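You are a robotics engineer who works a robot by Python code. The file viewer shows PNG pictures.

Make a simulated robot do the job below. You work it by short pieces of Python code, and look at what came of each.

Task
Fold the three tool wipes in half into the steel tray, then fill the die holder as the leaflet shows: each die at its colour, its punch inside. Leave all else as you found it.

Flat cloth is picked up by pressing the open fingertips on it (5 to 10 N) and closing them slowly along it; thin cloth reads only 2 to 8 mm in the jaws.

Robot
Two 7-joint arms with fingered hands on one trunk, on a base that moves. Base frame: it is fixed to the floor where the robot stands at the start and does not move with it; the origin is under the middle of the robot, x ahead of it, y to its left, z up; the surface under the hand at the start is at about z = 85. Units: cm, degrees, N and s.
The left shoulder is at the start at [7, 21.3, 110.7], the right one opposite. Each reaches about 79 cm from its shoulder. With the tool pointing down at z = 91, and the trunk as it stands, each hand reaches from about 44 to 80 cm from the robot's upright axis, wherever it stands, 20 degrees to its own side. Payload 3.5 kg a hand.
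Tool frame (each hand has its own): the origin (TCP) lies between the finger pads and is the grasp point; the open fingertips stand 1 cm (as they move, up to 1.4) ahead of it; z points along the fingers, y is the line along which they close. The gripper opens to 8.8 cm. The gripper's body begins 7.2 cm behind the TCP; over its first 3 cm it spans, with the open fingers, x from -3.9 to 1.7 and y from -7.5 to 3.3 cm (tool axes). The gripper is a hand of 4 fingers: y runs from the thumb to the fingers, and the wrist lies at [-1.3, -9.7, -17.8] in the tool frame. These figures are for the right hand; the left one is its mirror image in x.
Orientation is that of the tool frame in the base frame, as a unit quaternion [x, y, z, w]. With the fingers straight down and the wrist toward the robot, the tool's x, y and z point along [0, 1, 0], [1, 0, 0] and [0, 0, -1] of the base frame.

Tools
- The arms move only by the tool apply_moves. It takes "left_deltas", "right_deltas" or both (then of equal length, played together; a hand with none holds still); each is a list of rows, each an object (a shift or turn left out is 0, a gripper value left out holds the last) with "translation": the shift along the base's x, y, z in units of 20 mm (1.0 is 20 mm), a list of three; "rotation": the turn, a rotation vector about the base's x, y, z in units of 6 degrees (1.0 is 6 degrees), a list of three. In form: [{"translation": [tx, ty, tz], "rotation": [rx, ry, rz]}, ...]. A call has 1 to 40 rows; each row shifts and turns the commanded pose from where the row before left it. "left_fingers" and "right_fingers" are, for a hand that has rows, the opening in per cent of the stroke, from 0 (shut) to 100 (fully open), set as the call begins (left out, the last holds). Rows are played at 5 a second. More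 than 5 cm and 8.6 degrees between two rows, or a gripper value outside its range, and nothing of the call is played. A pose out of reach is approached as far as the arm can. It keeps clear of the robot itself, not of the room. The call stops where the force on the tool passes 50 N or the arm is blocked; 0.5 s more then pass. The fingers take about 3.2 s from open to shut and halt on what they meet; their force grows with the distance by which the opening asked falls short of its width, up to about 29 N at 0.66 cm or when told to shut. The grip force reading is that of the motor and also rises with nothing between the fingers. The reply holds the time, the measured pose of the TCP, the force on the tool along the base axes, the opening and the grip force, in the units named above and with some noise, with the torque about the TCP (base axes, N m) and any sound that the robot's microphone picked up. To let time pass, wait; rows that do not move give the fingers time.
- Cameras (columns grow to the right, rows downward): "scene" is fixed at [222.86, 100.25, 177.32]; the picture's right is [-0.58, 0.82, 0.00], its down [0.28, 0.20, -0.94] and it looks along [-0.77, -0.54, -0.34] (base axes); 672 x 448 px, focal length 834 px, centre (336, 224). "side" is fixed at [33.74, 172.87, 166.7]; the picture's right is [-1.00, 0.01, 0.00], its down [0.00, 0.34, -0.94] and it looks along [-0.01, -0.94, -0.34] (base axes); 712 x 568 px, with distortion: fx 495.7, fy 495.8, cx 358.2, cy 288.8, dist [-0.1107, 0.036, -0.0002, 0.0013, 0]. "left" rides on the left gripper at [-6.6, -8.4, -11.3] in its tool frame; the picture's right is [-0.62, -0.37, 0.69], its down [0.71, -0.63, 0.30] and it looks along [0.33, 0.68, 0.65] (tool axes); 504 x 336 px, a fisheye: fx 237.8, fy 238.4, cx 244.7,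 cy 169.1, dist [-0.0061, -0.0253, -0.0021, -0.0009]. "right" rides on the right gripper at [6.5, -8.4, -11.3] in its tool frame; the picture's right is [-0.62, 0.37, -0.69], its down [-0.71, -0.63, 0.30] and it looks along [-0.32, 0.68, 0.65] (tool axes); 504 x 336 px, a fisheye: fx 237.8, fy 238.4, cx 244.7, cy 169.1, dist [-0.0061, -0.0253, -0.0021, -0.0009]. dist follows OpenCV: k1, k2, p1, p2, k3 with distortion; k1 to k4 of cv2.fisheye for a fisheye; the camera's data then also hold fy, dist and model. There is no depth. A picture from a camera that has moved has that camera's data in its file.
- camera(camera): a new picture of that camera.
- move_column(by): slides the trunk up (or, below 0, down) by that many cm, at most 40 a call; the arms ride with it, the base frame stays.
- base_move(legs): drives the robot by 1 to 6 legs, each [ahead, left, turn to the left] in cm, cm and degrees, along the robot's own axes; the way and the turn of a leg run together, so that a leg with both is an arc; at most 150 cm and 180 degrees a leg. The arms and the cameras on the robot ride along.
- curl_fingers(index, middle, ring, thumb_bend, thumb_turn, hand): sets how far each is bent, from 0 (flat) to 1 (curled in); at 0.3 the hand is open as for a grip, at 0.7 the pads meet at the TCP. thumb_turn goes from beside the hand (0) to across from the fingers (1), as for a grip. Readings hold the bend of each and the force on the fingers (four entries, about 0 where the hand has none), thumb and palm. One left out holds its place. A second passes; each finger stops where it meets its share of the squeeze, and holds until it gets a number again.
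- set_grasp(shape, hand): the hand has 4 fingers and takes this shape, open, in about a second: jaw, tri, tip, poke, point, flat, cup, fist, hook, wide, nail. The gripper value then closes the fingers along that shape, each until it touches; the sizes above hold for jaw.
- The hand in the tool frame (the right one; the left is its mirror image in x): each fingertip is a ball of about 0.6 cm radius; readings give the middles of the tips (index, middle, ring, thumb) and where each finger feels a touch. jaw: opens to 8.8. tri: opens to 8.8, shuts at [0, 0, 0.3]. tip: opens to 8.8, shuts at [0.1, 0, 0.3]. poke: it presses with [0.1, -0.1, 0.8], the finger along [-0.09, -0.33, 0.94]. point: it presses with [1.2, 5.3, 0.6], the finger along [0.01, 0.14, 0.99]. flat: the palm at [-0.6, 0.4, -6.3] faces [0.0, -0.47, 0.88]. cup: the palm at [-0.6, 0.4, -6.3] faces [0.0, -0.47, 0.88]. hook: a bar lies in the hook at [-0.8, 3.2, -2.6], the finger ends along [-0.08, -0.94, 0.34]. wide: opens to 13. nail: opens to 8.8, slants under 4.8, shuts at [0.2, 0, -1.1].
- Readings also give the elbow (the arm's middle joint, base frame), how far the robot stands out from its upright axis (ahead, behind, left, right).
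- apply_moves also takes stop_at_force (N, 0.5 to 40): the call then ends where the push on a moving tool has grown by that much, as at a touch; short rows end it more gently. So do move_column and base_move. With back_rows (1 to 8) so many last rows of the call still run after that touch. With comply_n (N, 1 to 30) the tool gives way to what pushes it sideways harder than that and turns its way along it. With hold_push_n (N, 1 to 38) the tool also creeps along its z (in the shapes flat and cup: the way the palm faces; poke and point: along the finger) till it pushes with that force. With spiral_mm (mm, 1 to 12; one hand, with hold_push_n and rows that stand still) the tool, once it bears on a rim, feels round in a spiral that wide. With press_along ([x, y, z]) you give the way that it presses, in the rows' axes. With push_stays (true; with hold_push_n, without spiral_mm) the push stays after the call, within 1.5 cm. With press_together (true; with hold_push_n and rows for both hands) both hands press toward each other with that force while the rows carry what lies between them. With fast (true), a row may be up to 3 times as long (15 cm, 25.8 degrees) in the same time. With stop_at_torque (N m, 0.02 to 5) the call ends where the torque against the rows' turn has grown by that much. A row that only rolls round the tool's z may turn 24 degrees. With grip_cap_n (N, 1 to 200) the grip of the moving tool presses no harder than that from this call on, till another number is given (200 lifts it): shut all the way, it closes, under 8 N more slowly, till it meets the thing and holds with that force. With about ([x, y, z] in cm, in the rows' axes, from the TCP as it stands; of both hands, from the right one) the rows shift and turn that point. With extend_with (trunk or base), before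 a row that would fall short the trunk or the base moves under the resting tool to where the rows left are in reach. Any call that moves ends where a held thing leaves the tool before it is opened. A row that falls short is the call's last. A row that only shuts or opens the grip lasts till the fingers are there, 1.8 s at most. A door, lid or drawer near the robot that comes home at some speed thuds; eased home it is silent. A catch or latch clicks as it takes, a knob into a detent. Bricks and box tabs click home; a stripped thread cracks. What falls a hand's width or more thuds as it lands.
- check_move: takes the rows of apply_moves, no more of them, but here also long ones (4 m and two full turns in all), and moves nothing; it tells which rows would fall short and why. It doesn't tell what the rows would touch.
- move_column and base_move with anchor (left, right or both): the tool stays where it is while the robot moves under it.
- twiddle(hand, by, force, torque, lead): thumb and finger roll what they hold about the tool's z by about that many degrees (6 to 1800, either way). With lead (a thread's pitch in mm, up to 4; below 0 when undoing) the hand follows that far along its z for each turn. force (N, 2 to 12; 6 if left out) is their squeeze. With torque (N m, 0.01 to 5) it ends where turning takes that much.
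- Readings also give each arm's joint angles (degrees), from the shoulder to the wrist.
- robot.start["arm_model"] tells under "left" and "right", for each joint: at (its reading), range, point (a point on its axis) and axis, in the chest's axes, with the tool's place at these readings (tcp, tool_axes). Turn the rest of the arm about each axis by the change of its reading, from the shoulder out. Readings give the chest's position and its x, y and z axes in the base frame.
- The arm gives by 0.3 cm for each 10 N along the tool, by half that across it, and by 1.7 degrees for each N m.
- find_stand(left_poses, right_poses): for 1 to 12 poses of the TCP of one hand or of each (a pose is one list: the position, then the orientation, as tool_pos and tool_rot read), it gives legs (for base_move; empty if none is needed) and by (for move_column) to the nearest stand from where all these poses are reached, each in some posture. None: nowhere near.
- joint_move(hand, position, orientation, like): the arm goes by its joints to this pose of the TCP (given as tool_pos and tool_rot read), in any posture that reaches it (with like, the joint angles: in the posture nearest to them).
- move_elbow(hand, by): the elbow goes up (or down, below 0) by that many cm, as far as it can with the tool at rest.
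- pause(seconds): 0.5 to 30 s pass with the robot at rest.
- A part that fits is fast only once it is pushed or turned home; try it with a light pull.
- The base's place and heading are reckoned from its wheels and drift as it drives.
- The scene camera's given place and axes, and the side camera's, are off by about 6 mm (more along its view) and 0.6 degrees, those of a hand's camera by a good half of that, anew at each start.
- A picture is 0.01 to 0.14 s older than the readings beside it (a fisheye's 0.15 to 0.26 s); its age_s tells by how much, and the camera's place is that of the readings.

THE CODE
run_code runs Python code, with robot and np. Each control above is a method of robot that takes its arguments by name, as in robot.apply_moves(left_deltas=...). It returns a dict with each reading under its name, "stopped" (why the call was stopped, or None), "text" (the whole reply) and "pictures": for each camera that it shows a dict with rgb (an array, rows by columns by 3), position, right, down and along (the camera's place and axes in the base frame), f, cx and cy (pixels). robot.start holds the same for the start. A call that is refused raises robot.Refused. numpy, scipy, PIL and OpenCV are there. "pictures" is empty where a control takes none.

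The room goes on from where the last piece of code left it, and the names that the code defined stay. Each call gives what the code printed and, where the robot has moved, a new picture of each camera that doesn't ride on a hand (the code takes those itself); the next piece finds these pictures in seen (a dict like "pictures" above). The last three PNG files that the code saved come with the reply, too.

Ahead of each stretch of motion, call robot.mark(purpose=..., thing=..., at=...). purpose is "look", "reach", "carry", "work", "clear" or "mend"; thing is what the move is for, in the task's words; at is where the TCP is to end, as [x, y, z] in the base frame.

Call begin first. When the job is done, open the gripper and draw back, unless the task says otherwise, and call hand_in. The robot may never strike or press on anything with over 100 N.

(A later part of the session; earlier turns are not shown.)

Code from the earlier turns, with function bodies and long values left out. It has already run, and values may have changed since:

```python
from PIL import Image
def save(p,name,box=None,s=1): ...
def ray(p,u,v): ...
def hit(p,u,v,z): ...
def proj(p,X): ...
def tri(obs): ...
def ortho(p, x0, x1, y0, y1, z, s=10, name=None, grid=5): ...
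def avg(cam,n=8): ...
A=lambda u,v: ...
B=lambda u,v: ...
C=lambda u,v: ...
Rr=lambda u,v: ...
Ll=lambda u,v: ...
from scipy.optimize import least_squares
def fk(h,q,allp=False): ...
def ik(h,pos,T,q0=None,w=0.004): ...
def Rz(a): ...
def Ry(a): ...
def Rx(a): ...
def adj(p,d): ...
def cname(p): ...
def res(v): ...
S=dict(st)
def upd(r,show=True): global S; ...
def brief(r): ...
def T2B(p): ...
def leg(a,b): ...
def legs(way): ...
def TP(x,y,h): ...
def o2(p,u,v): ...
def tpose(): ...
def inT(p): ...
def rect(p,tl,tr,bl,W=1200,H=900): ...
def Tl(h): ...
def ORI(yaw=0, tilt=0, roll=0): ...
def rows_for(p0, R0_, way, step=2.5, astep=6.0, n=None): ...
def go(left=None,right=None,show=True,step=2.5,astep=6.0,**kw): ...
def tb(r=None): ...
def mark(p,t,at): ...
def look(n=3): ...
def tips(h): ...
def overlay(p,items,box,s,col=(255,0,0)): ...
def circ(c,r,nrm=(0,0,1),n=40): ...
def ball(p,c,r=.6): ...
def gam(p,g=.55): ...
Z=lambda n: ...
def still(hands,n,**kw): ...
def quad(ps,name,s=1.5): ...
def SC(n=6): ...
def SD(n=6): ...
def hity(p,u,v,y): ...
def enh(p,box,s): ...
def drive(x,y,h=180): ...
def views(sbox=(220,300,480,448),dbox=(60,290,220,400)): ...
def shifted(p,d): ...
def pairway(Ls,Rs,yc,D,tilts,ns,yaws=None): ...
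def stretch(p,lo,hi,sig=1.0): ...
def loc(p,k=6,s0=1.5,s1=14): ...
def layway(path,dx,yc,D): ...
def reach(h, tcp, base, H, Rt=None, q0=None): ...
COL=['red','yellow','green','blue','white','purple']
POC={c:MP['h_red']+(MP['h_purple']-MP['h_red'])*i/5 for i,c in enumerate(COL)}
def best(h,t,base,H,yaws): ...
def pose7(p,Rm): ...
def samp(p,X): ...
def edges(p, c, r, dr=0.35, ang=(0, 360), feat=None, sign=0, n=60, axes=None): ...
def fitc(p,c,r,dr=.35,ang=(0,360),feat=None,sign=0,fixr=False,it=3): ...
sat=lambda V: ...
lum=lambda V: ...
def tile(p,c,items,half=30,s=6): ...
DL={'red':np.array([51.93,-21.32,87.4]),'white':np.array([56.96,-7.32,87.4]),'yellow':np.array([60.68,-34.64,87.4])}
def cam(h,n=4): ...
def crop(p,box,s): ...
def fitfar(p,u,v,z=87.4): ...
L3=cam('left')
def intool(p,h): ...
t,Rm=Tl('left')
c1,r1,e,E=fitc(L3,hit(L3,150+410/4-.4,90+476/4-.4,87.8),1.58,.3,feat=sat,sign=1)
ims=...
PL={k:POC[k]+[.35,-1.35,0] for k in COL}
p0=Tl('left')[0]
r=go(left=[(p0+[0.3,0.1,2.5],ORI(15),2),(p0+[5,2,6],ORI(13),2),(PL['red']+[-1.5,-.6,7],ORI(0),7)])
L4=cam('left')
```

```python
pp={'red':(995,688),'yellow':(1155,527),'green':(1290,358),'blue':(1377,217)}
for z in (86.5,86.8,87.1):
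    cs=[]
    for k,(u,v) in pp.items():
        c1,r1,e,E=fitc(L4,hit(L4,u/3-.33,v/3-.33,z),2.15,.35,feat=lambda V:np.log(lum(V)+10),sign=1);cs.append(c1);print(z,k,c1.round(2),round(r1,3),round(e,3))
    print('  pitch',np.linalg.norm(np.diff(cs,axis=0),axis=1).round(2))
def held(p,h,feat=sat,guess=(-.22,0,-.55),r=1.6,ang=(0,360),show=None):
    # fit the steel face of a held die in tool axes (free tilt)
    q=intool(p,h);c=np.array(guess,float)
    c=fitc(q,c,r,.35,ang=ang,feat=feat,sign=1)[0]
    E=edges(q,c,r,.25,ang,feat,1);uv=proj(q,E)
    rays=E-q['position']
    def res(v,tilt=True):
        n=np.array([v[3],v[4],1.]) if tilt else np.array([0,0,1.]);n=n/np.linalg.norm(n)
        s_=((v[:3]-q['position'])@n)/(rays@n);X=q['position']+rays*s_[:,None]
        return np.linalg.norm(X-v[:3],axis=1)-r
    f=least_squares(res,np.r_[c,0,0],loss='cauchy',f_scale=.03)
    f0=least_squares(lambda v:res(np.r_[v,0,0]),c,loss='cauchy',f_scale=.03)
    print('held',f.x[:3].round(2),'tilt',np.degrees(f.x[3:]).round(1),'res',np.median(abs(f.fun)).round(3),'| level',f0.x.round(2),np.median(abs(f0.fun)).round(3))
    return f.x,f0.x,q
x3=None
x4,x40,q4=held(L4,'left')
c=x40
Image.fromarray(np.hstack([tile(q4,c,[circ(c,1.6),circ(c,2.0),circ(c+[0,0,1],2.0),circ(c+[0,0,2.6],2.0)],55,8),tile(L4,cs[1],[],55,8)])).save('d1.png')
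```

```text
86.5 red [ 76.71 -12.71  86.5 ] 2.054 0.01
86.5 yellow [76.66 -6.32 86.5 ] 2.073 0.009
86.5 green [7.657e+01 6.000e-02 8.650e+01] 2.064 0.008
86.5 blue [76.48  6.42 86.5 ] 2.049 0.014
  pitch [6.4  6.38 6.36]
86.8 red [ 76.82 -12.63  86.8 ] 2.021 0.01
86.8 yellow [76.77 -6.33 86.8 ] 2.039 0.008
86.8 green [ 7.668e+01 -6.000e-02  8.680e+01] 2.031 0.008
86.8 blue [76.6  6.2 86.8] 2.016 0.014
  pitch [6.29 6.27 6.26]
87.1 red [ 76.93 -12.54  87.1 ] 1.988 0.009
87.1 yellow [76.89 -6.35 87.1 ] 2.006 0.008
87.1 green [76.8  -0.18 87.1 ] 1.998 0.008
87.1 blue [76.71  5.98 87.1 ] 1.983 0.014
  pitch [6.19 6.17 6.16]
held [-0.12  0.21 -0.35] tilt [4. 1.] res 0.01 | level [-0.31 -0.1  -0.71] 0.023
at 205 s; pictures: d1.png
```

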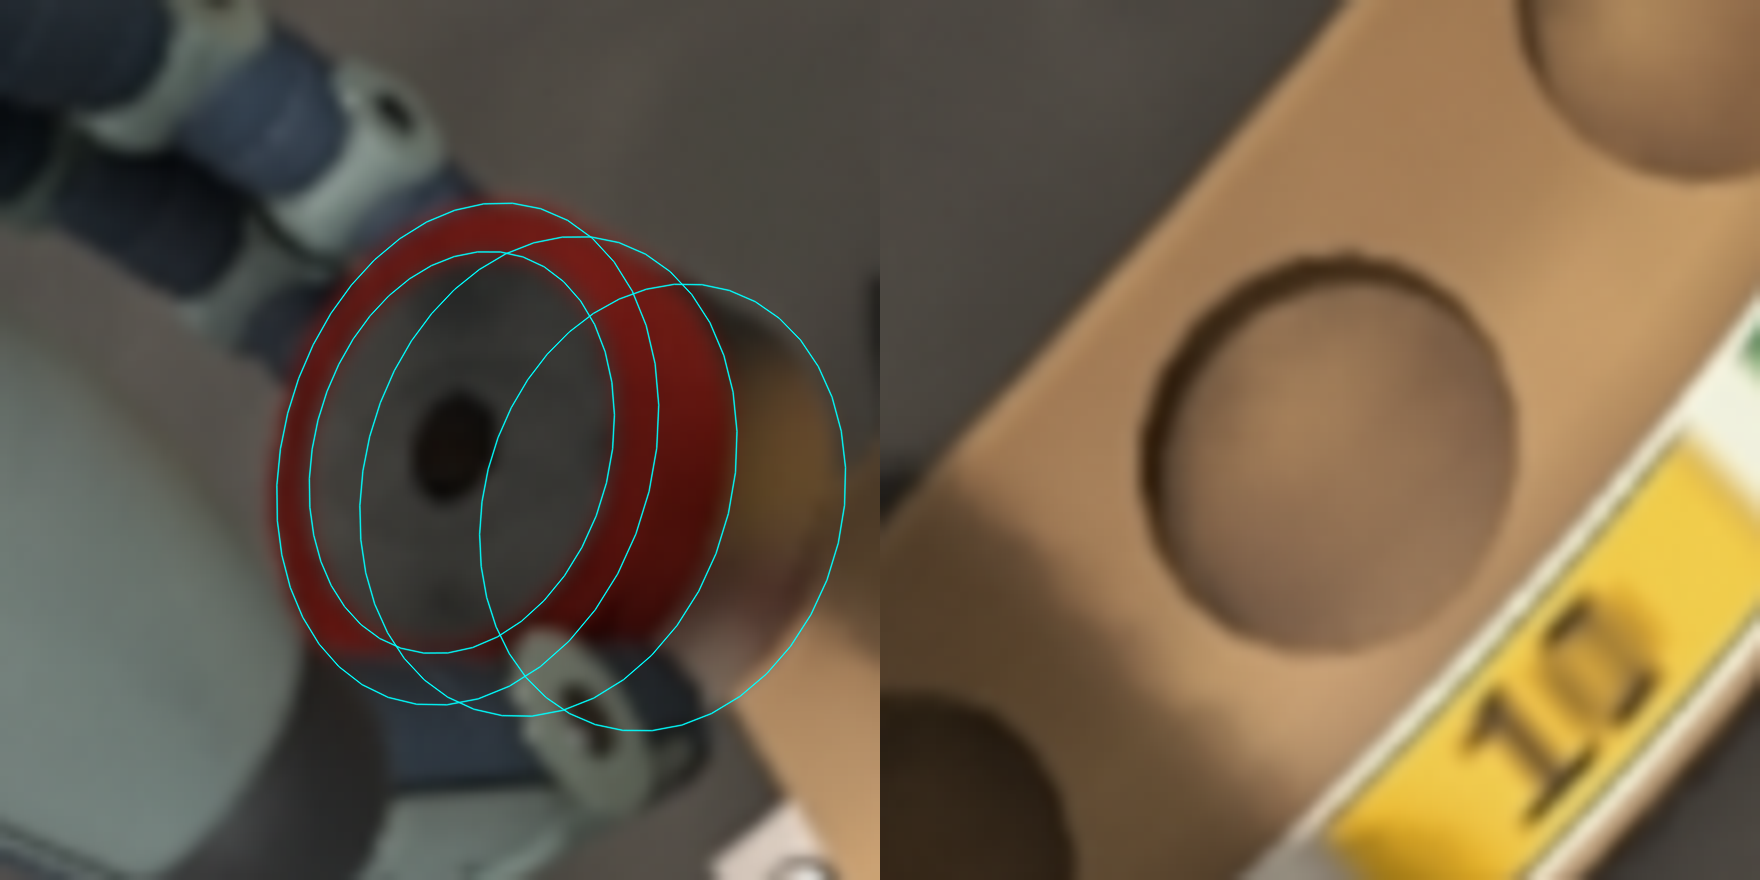

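```python
def pk(p,c,z=None,ang=(0,360),r=2.08,dr=.3,fixr=False):
    c=np.array(c,float)
    if z is not None:c=hit(p,*proj(p,c[None])[0],z)
    return fitc(p,c,r,dr,ang=ang,feat=lum,sign=1,fixr=fixr)[:3]
P4={k:pk(L4,hit(L4,u/3-.33,v/3-.33,86.45))[0] for k,(u,v) in pp.items()}
print(P4,[pk(L4,P4[k])[1] for k in P4])
hb=np.array([-.22,.02,2.05])
Rm=ORI(0)
r=go(left=[(P4['red']+[0,0,2.5]-Rm@hb,Rm,2),(P4['red']+[0,0,.7]-Rm@hb,Rm,2)])
L5=cam('left')
for z in(86.2,86.45,86.7):
    for k in('yellow','green'):
        a=pk(L4,P4[k],z);b=pk(L5,P4[k],z);print(z,k,a[0].round(2),round(a[1],3),b[0].round(2),round(b[1],3),round(b[2],3))
x5,x50,q5=held(L5,'left')
t,Rm=Tl('left');cb=t+Rm@hb;print(cb)
Image.fromarray(np.hstack([tile(L5,cb,[circ(cb,2.0),circ(P4['red'],2.08),circ(P4['yellow'],2.08)],60,7),tile(L5,cb,[],60,7)])).save('d1.png')
```

```text
{'red': array([ 76.68558004, -12.73682647,  86.45      ]), 'yellow': array([76.62951422, -6.31542089, 86.45      ]), 'green': array([76.54183216,  0.08790499, 86.45      ]), 'blue': array([76.45475893,  6.46766089, 86.45      ])} [np.float64(2.087600322142086), np.float64(2.1023311896577277), np.float64(2.0897306973067193), np.float64(2.080001232168211)]
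t 206.3 stopped None base (array([121.4,   8.2]), 179.7) chest z 115.96
  left [ 76.68 -13.    89.28] [-0.2  0.1  0. ] F [ 0.1 -0.3 -2.7] gap 2.78 grip 19.8 ff [9.2, 8.9, 0.0, 0.0, 17.4, 0.0]
  right [65.74 53.47 96.43] [ -0.1  -0.3 -15. ] F [-0.5  0.2  0.2] gap 8.3 grip 0.0 ff [0.0, 0.0, 0.0, 0.0, 0.0, 0.0]
   ['left_touch: [[-0.72, 1.81, 0.26], [0.6, 1.58, 0.25], -, [-0.05, -2.12, 0.16]]', "left joints allow a turn about the tool's z of: [200.0, -220.0]"]
86.2 yellow [76.54 -6.3  86.2 ] 2.13 [76.64 -6.37 86.2 ] 2.132 0.011
86.2 green [76.45  0.19 86.2 ] 2.118 [76.56  0.12 86.2 ] 2.118 0.007
86.45 yellow [76.63 -6.32 86.45] 2.102 [76.79 -6.37 86.45] 2.095 0.011
86.45 green [76.54  0.09 86.45] 2.09 [7.671e+01 1.000e-02 8.645e+01] 2.082 0.007
86.7 yellow [76.72 -6.33 86.7 ] 2.074 [76.94 -6.37 86.7 ] 2.058 0.011
86.7 green [ 7.664e+01 -1.000e-02  8.670e+01] 2.062 [76.86 -0.11 86.7 ] 2.045 0.007
held [-0.13  0.19 -0.36] tilt [4.1 1.2] res 0.012 | level [-0.34 -0.14 -0.76] 0.024
[ 76.65152438 -12.78401593  87.22936711]
at 206 s; pictures: scene, side, d1.png
```

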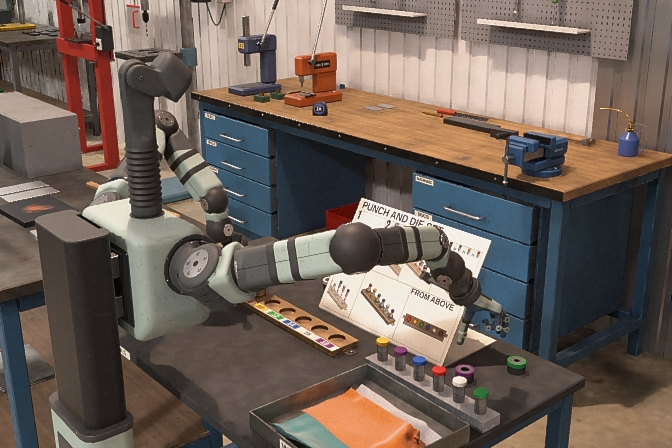

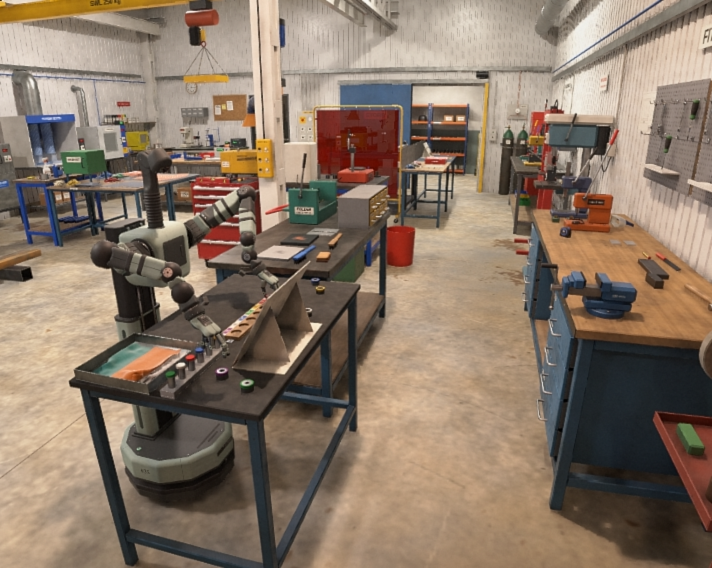

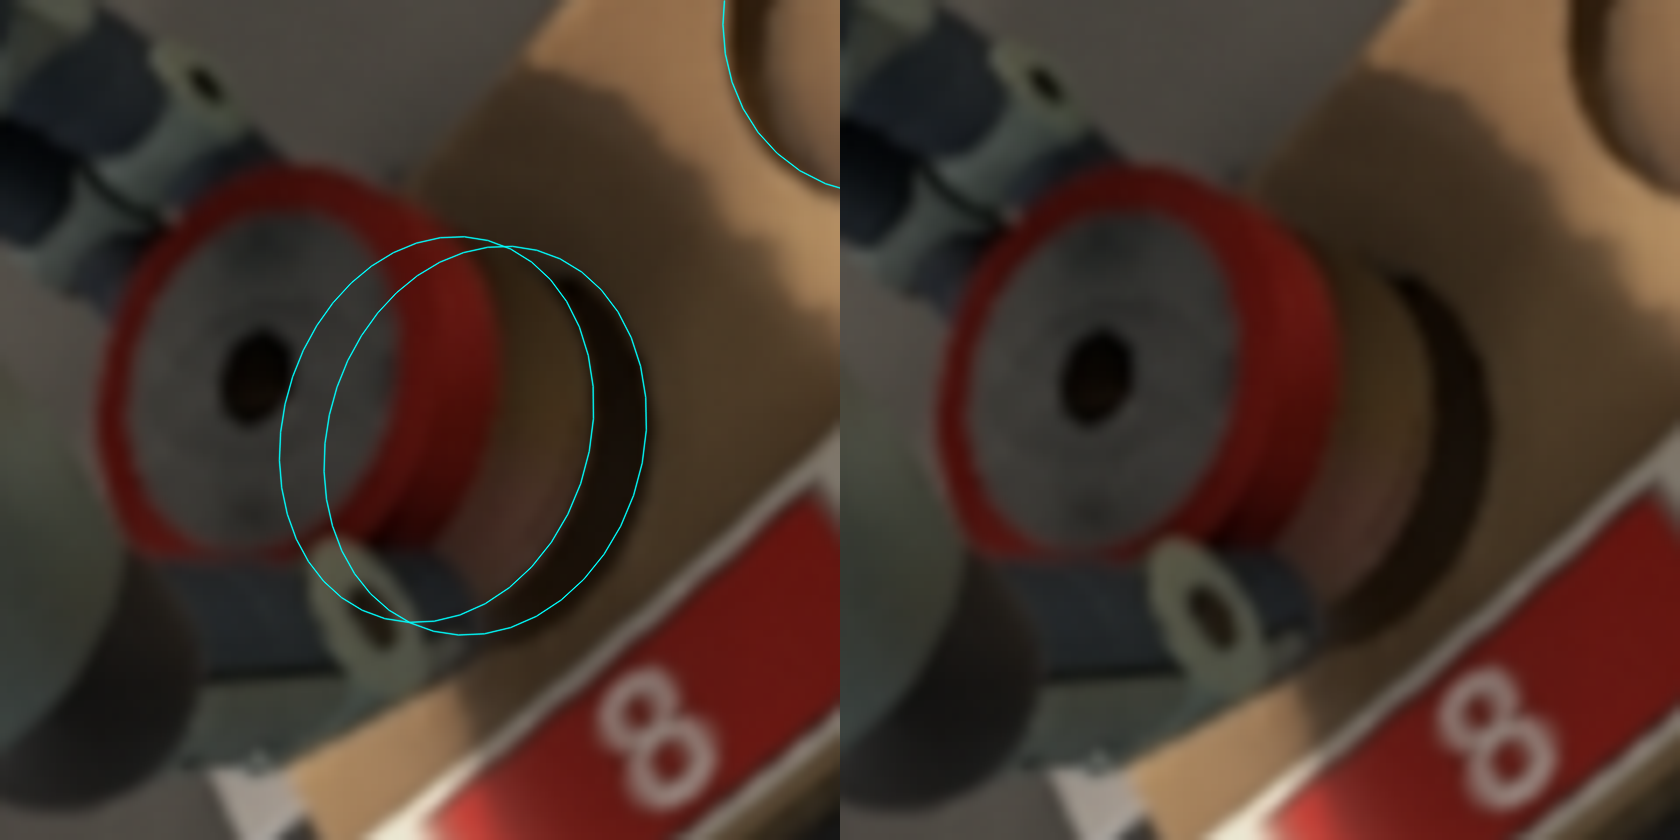

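```python
t,Rm=Tl('left')
tgt=np.array([76.70,-12.87,86.2])-ORI(0)@hb
r=go(left=[(tgt+[0,0,.5],ORI(0),1),(tgt+[0,0,-1.3],ORI(0),6)],stop_at_force=4)
t,Rm=Tl('left');cb=t+Rm@hb;print('die bottom',cb.round(2))
L6=cam('left');held(L6,'left')
Image.fromarray(np.hstack([tile(L6,cb,[circ(cb,2.0),circ([76.70,-12.87,86.2],2.12)],60,7),tile(gam(L6,.6),cb,[],60,7)])).save('d1.png')
```

```text
t 207.6 stopped stopped in row 4 (left hand): the force on the tool changed by as much as was asked; the commanded pose now lies on the row's line, as far along as the tool got base (array([121.4,   8.2]), 179.7) chest z 115.98
  left [ 76.71 -13.05  88.62] [ 0.1 -0.2  0. ] F [-0.2 -0.8 -0.3] gap 2.76 grip 20.4 ff [10.7, 7.9, 0.0, 0.0, 17.9, 0.0]
  right [65.76 53.47 96.44] [ -0.1  -0.3 -14.9] F [ 0.  -0.1  0. ] gap 8.3 grip 0.1 ff [0.0, 0.1, 0.1, 0.0, 0.0, 0.0]
   ['left_touch: [[-0.66, 1.71, 0.35], [0.63, 1.57, 0.38], -, [-0.05, -2.12, 0.18]]', "left joints allow a turn about the tool's z of: [200.0, -220.0]", "stopped in row 4 (left hand): the force on the tool changed by as much as was asked; the commanded pose now lies on the row's line, as far along as the tool got"]
die bottom [ 76.7  -12.83  86.57]
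held [-0.14  0.14 -0.45] tilt [2.4 2.1] res 0.008 | level [-0.32 -0.13 -0.79] 0.023
at 208 s; pictures: scene, side, d1.png
```

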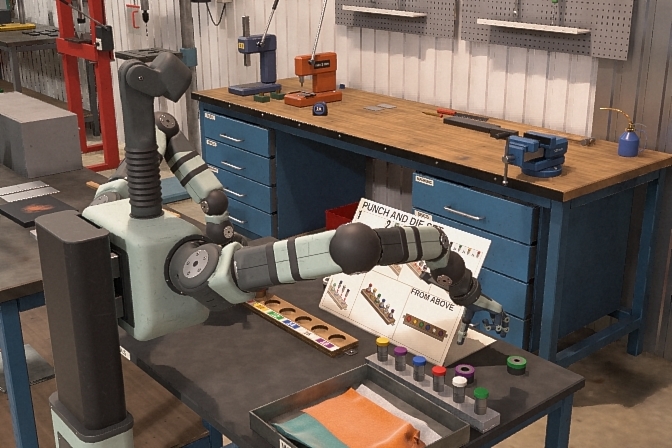

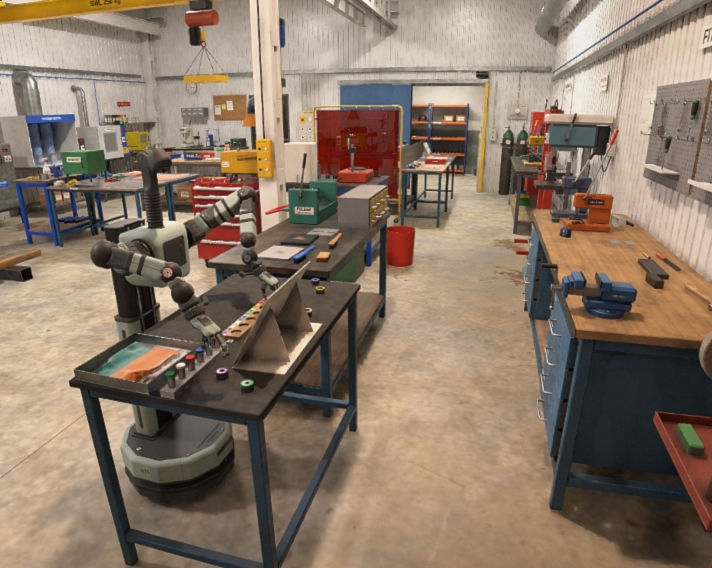

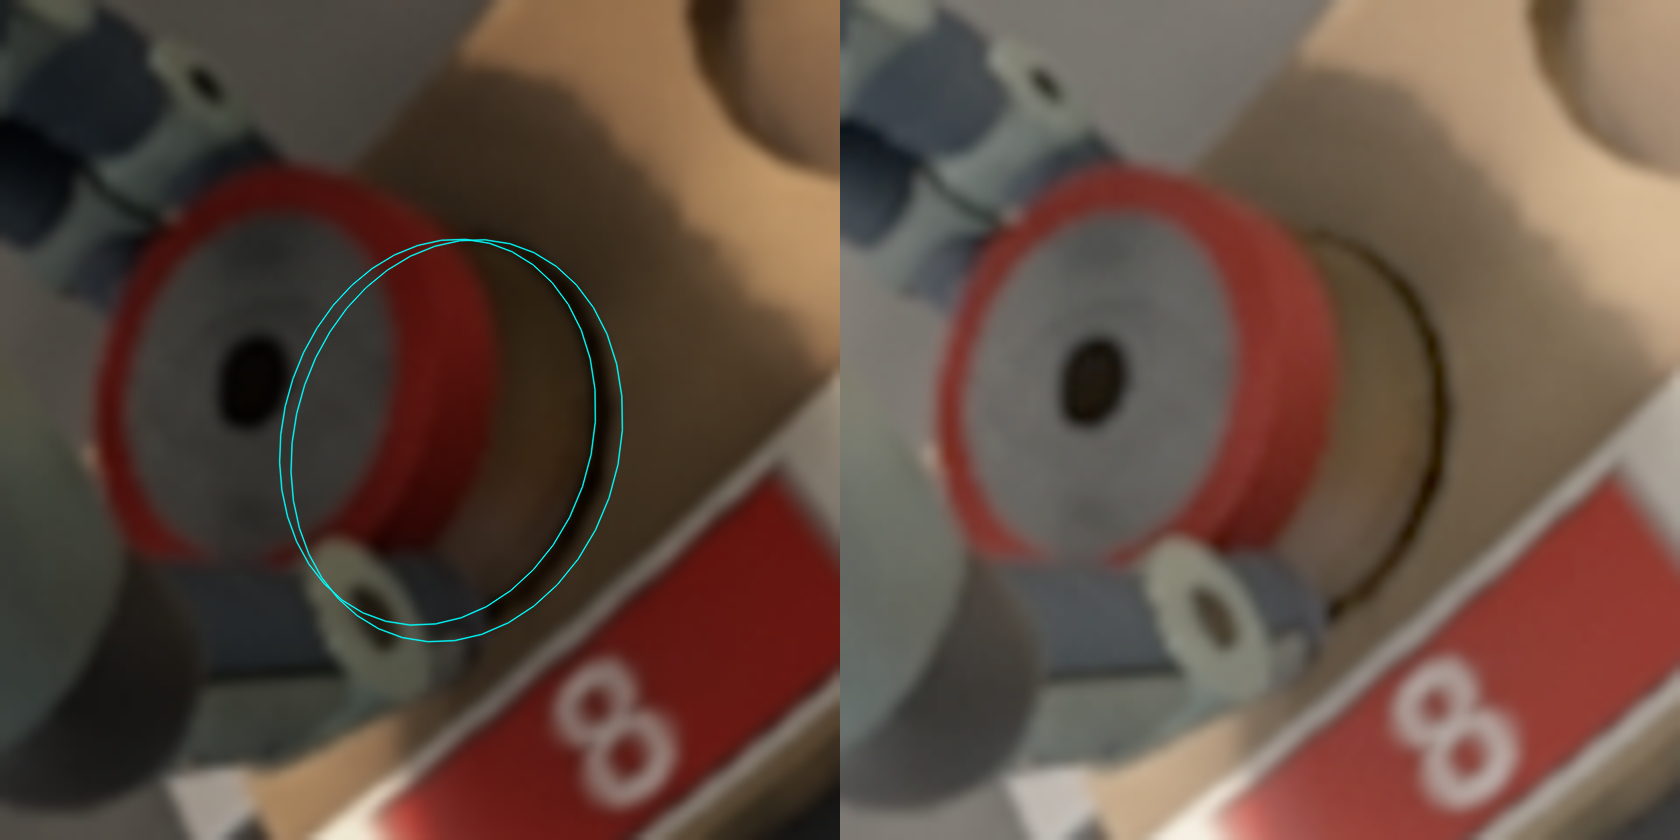

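```python
r=still(['left'],2,hold_push_n=8,spiral_mm=3)
t,Rm=Tl('left');cb=t+Rm@hb;print('die bottom',cb.round(2))
L6=cam('left');held(L6,'left')
Image.fromarray(np.hstack([tile(L6,cb,[circ(cb,2.0)],60,7),tile(gam(L6,.6),cb,[],60,7)])).save('d1.png')
```

```text
t 225.1 stopped None base (array([121.4,   8.2]), 179.7) chest z 115.97
  left [ 76.6  -13.    87.72] [-0.1 -0.1  0. ] F [ 1.9 -1.4  3.7] gap 2.74 grip 19.9 ff [11.0, 13.8, 0.0, 0.0, 18.3, 0.0]
  right [65.79 53.5  96.47] [ -0.1  -0.3 -15. ] F [-0.   0.4  0.1] gap 8.3 grip 0.1 ff [0.0, 0.0, 0.0, 0.1, 0.1, 0.1]
   ['left_mean force: [1.33, -1.0, 2.54]', 'left_touch: [[-0.7, 1.71, 0.35], [0.8, 1.51, 0.51], -, [0.14, -2.18, 0.24]]', 'right_mean force: [-0.03, -0.02, -0.08]', "left joints allow a turn about the tool's z of: [200.0, -230.0]", 'the left tool went since the first touch: [-0.09, 0.09, -0.02]']
die bottom [ 76.59 -12.78  85.67]
held [-0.11 -0.04 -0.46] tilt [2.  0.8] res 0.01 | level [-0.21 -0.2  -0.66] 0.014
at 225 s; pictures: scene, side, d1.png
```

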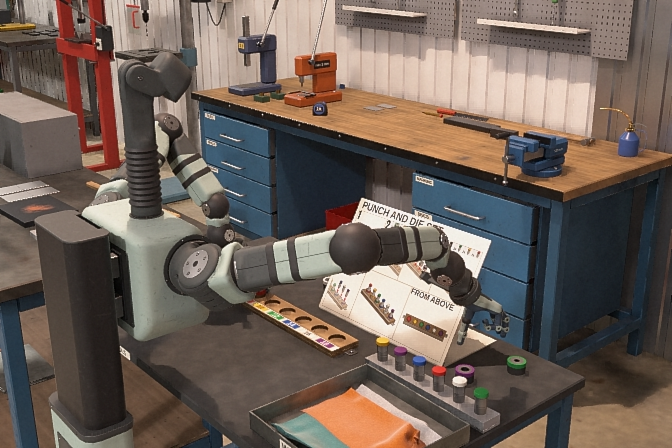

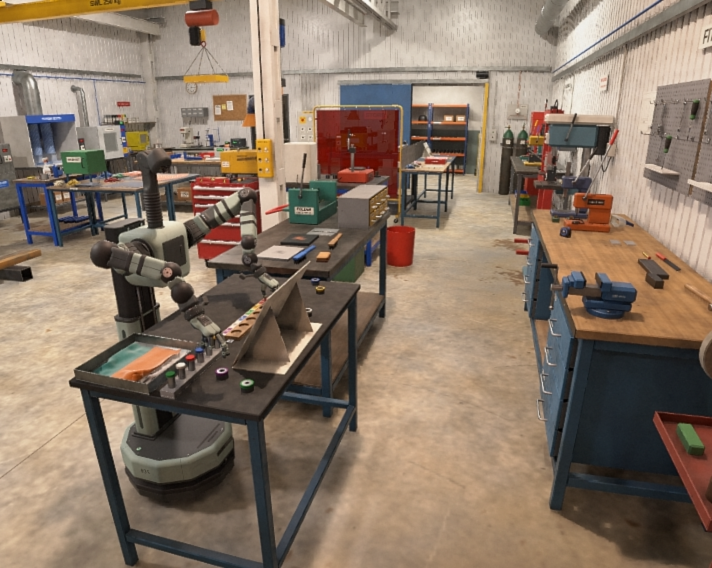

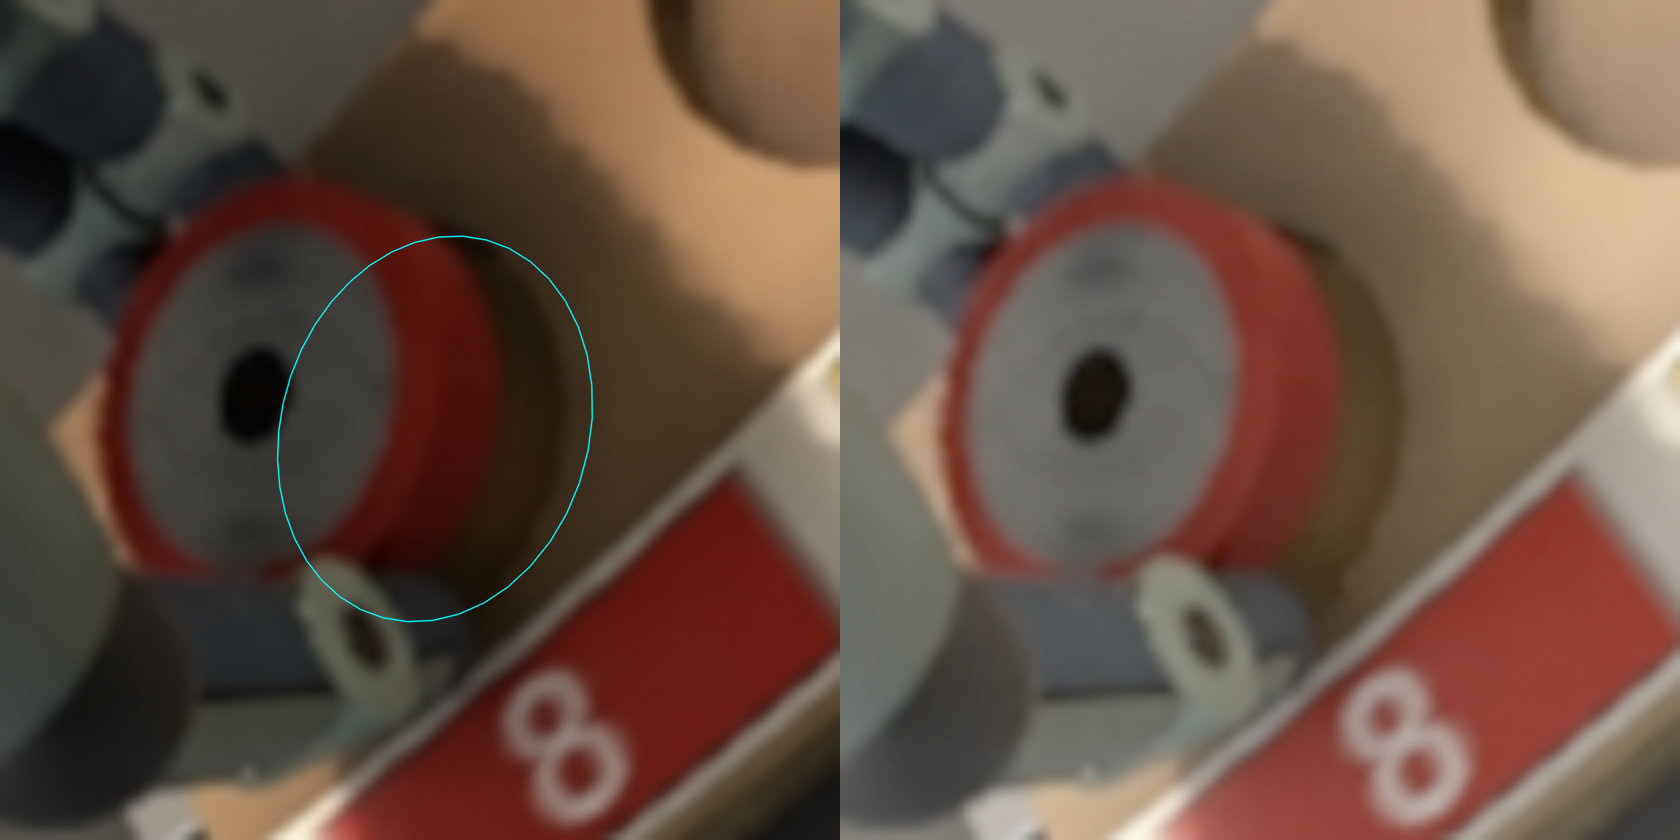

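```python
tb()
t,Rm=Tl('left')
mark('clear','red die',t+[0,0,4])
r=go(left=[(t,Rm,1),(t+[0,0,3.5],ORI(0),2)],left_fingers=70)
L7=cam('left')
for z in (88.1,88.3,88.5):
    c1,r1,e,E=fitc(L7,hit(L7,*proj(L7,np.array([[76.75,-12.8,88.3]]))[0],z),1.6,.35,feat=sat,sign=1);print(z,c1.round(2),round(r1,3),round(e,3))
DL['yellow']=np.array([60.78,-34.37,87.7])
mark('reach','yellow die',DL['yellow'])
r=go(left=[(np.array([73,-18,93]),ORI(3),2),(DL['yellow']+[1.5,2,4.5],ORI(14),5),(DL['yellow']+[0,0,2.4],ORI(15),2)])
L8=cam('left')
quad([(L7,L8)],'l1.png',1.8)
```

```text
t 225.1 stopped None base (array([121.4,   8.2]), 179.7) chest z 115.97
  left [ 76.6  -13.    87.72] [-0.1 -0.1  0. ] F [ 1.9 -1.4  3.7] gap 2.74 grip 19.9 ff [11.0, 13.8, 0.0, 0.0, 18.3, 0.0]
  right [65.79 53.5  96.47] [ -0.1  -0.3 -15. ] F [-0.   0.4  0.1] gap 8.3 grip 0.1 ff [0.0, 0.0, 0.0, 0.1, 0.1, 0.1]
   ['left_mean force: [1.33, -1.0, 2.54]', 'left_touch: [[-0.7, 1.71, 0.35], [0.8, 1.51, 0.51], -, [0.14, -2.18, 0.24]]', 'right_mean force: [-0.03, -0.02, -0.08]', "left joints allow a turn about the tool's z of: [200.0, -230.0]", 'the left tool went since the first touch: [-0.09, 0.09, -0.02]']
t 227.6 stopped None base (array([121.4,   8.2]), 179.7) chest z 115.98
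  left [ 76.61 -12.97  90.96] [ 0.2 -0.3  0. ] F [-0.  -0.3 -0.3] gap 6.07 grip 0.1 ff [0.1, 0.1, 0.1, 0.0, 0.1, 0.0]
  right [65.73 53.48 96.43] [ -0.1  -0.3 -15. ] F [-0.1 -0.  -0.1] gap 8.3 grip 0.0 ff [0.0, 0.0, 0.1, 0.0, 0.1, 0.0]
   ["left joints allow a turn about the tool's z of: [200.0, -220.0]"]
88.1 [ 76.72 -12.78  88.1 ] 1.604 0.006
88.3 [ 76.84 -12.7   88.3 ] 1.582 0.006
88.5 [ 76.96 -12.61  88.5 ] 1.559 0.006
t 230.0 stopped None base (array([121.4,   8.2]), 179.7) chest z 115.9
  left [ 60.79 -34.42  90.13] [ 0.   0.  14.7] F [ 0.1 -0.1 -0.1] gap 6.07 grip 0.1 ff [0.1, 0.0, 0.1, 0.1, 0.0, 0.0]
  right [65.76 53.43 96.47] [ -0.1  -0.3 -15. ] F [ 0.1 -0.3  0.2] gap 8.3 grip 0.0 ff [0.1, 0.1, 0.0, 0.0, 0.0, 0.2]
   ["left joints allow a turn about the tool's z of: [70.0, -70.0]"]
at 230 s; pictures: scene, side, l1.png
```

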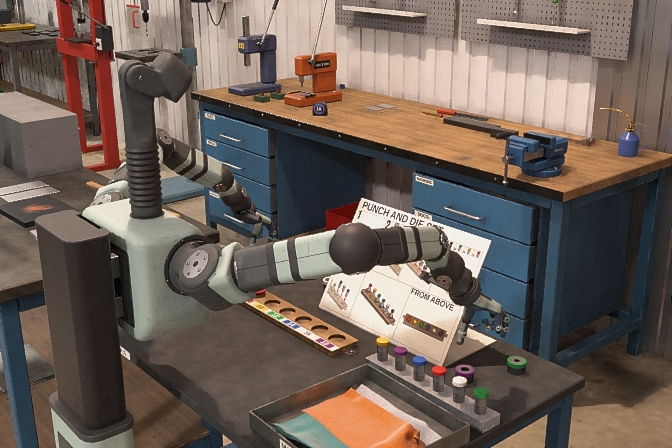

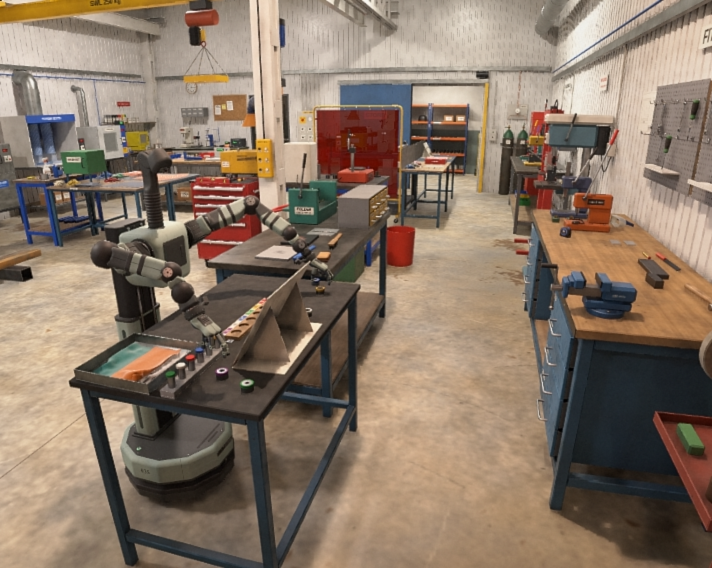

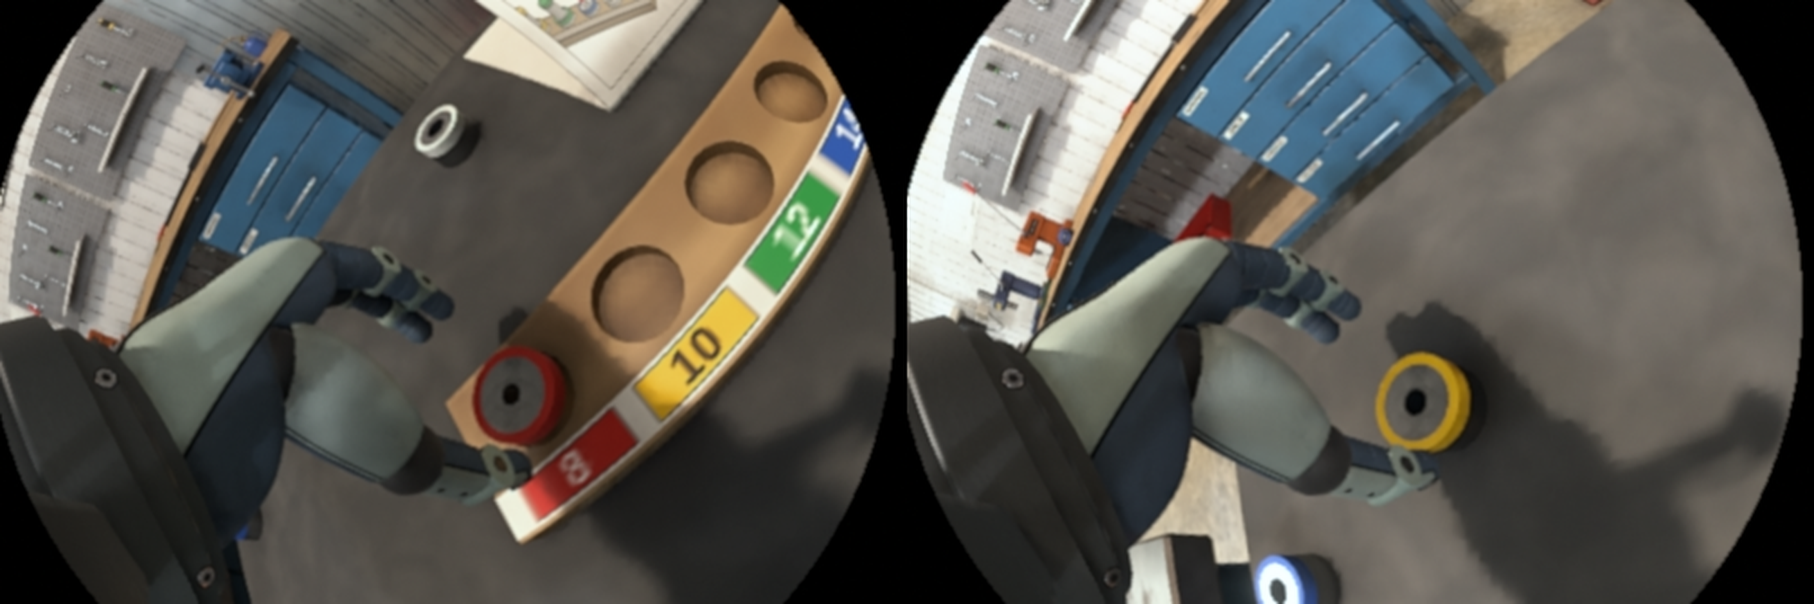

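```python
def die(p,c,feat=sat,r=1.6,ang=(0,360),dr=.4):
    # centre of the steel face; height from its known radius
    c=np.array(c,float)
    c1,r1,e,E=fitc(p,c,r,dr,ang=ang,feat=feat,sign=1)
    cs=p['position']+(c1-p['position'])*r/r1
    print('die at given z',c1.round(2),'r',round(r1,3),'res',round(e,3),'-> by size',cs.round(2))
    return c1,cs,e
c1,cs,e=die(L8,hit(L8,1416/1.8-504,401/1.8,87.7))
die(L8,hit(L8,1279/1.8-504,591/1.8,87.7),ang=(60,300))
for k in('yellow','green','blue'):print(k,pk(L7,P4[k]))
cy=(c1+cs)/2;print(cy)
assert e<.03 and abs(cs[2]-87.7)<.5 and np.linalg.norm(cy[:2]-DL['yellow'][:2])<1
def grab(h,c,Rm,dz=-.45,cap=20):
    r=go(**{h:[(np.array(c)+[0,0,dz]-Rm@np.array([-.15 if h=='left' else .15,0,0]),Rm,3)]},stop_at_force=6)
    if r['stopped']:return r
    r=still([h],2,**{h+'_fingers':0},grip_cap_n=cap)
    return r
r=grab('left',cy,ORI(15))
L9=cam('left');x9,x90,q9=held(L9,'left')
c=x90
Image.fromarray(tile(q9,c,[circ(c,1.6),circ(c,2.0),circ(c+[0,0,1],2.0),circ(c+[0,0,2.6],2.0)],55,6)).save('d1.png')
```

```text
die at given z [ 61.25 -34.21  87.7 ] r 1.565 res 0.004 -> by size [ 61.11 -34.39  87.39]
die at given z [ 67.66 -45.07  87.7 ] r 1.629 res 0.017 -> by size [ 67.65 -44.73  87.94]
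yellow (array([76.62749287, -6.35482315, 86.45      ]), np.float64(2.0996062315288904), np.float64(0.01014356739533584))
green (array([7.65438601e+01, 5.36167916e-02, 8.64500000e+01]), np.float64(2.0915393103867292), np.float64(0.00912431148384707))
blue (array([76.46356223,  6.43355354, 86.45      ]), np.float64(2.0784500824894065), np.float64(0.009513407601615897))
[ 61.17829017 -34.30263712  87.54595882]
t 231.8 stopped None base (array([121.4,   8.2]), 179.7) chest z 115.9
  left [ 61.24 -34.47  87.12] [ 0.   0.  14.7] F [ 0.2 -0.4 -0.2] gap 6.07 grip 0.1 ff [0.0, 0.0, 0.0, 0.0, 0.0, 0.0]
  right [65.76 53.43 96.47] [ -0.1  -0.3 -15. ] F [ 0.1 -0.2  0.1] gap 8.3 grip 0.0 ff [0.0, 0.1, 0.0, 0.0, 0.0, 0.0]
   ["left joints allow a turn about the tool's z of: [70.0, -70.0]"]
t 234.2 stopped None base (array([121.4,   8.2]), 179.7) chest z 115.9
  left [ 61.27 -34.46  87.12] [ 0.   0.  14.7] F [ 0.3 -0.6 -0.3] gap 3.12 grip 17.4 ff [6.9, 6.4, 0.0, 0.0, 13.1, 0.1]
  right [65.76 53.43 96.47] [ -0.1  -0.3 -15. ] F [ 0.  -0.1  0.1] gap 8.3 grip 0.0 ff [0.0, 0.0, 0.0, 0.0, 0.1, 0.1]
   ['left_mean force: [-0.14, -0.37, -0.29]', 'left_touch: [[-0.61, 1.73, 0.3], [0.61, 1.72, 0.29], -, [-0.07, -2.07, 0.17]]', 'right_mean force: [0.06, -0.07, 0.05]', "left joints allow a turn about the tool's z of: [70.0, -70.0]"]
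held [-0.06  0.29 -0.17] tilt [1.1 0.8] res 0.007 | level [-0.14  0.17 -0.32] 0.01
at 234 s; pictures: scene, side, d1.png
```

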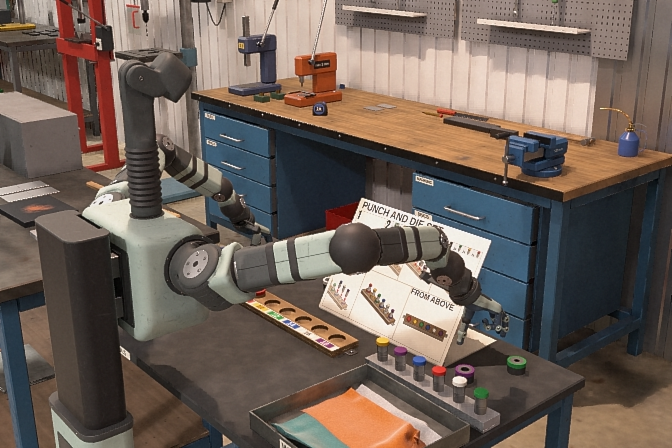

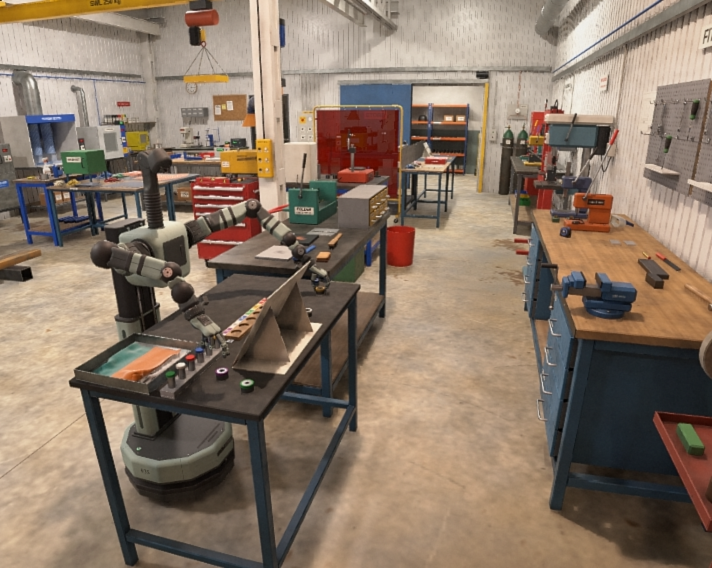

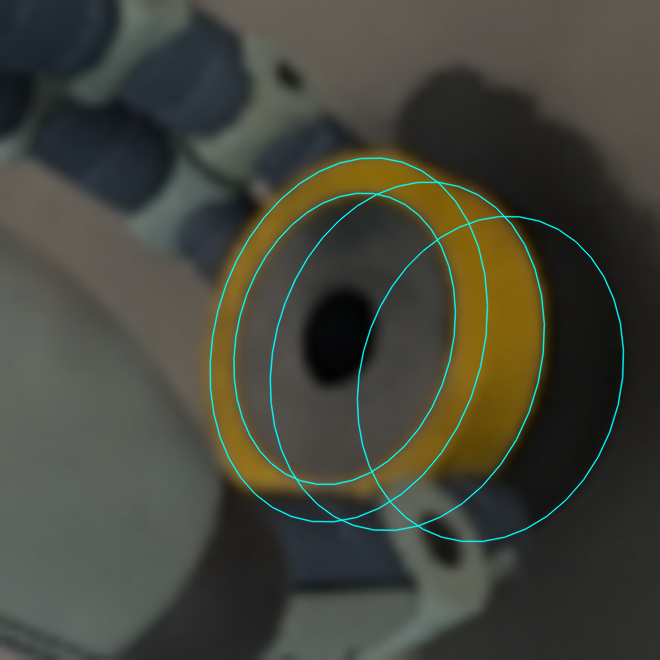

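```python
PY=np.array([76.75,-6.36,86.45]);hb=np.array([-.2,.05,2.1]);Rm=ORI(-8)
mark('carry','yellow die',PY+[0,0,1.3])
p0=Tl('left')[0]
r=go(left=[(p0+[0.2,0.3,2.5],ORI(15),2),(p0+[3,5,6],ORI(11),2),(PY+[-1.2,-2,4.3]-Rm@hb,ORI(-7),7),(PY+[0,0,2.4]-Rm@hb,Rm,2),(PY+[0,0,.8]-Rm@hb,Rm,2)])
def lineup(h,c,nb,feat=sat,ztop=None,name='d1.png'):
    p=cam(h);t,Rm=Tl(h)
    x,x0,q=held(p,h,feat,guess=(-.2 if h=='left' else .2,0,-.5))
    top=x[:3] if ztop is None else q['position']+(x[:3]-q['position'])*(ztop-q['position'][2])/(x[2]-q['position'][2])
    n=np.array([x[3],x[4],1]);n/=np.linalg.norm(n)
    b=top+2.6*n;cb=t+Rm@b
    print('top',top.round(2),'bottom in tool',b.round(2),'bottom in T',cb.round(2))
    its=[circ(t+Rm@top,1.6,Rm@n),circ(cb,2.0,Rm@n),circ(c,2.1)]
    for k in nb:
        a=pk(p,k);print('neighbour',a[0].round(2),round(a[1],3),round(a[2],3));its.append(circ(a[0],a[1]))
    Image.fromarray(np.hstack([tile(p,cb,its,60,7),tile(gam(p,.6),cb,[],60,7)])).save(name)
    return p,b
L10,b=lineup('left',PY,[P4['green'],P4['blue']],ztop=-.5)
```

```text
t 238.3 stopped None base (array([121.4,   8.2]), 179.7) chest z 116.0
  left [76.65 -6.57 89.37] [ 0.2  0.1 -7.4] F [-0.1 -0.3 -2.5] gap 2.93 grip 19.6 ff [9.6, 7.8, 0.0, 0.0, 17.1, 0.1]
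  right [65.75 53.51 96.43] [ -0.1  -0.3 -15. ] F [ 0.2 -0.5  0.1] gap 8.3 grip 0.1 ff [0.0, 0.0, 0.1, 0.0, 0.0, 0.1]
   ['left_touch: [[-0.71, 1.77, 0.28], [0.61, 1.72, 0.34], -, [0.01, -2.02, 0.25]]', "left joints allow a turn about the tool's z of: [190.0, -220.0]"]
held [-0.1   0.3  -0.15] tilt [3.1 0.7] res 0.009 | level [-0.26  0.03 -0.47] 0.017
top [-0.3   0.03 -0.5 ] bottom in tool [-0.16  0.06  2.1 ] bottom in T [76.61 -6.4  87.27]
neighbour [ 7.632e+01 -5.000e-02  8.645e+01] 2.119 0.008
neighbour [76.25  6.4  86.45] 2.103 0.008
at 238 s; pictures: scene, side, d1.png
```

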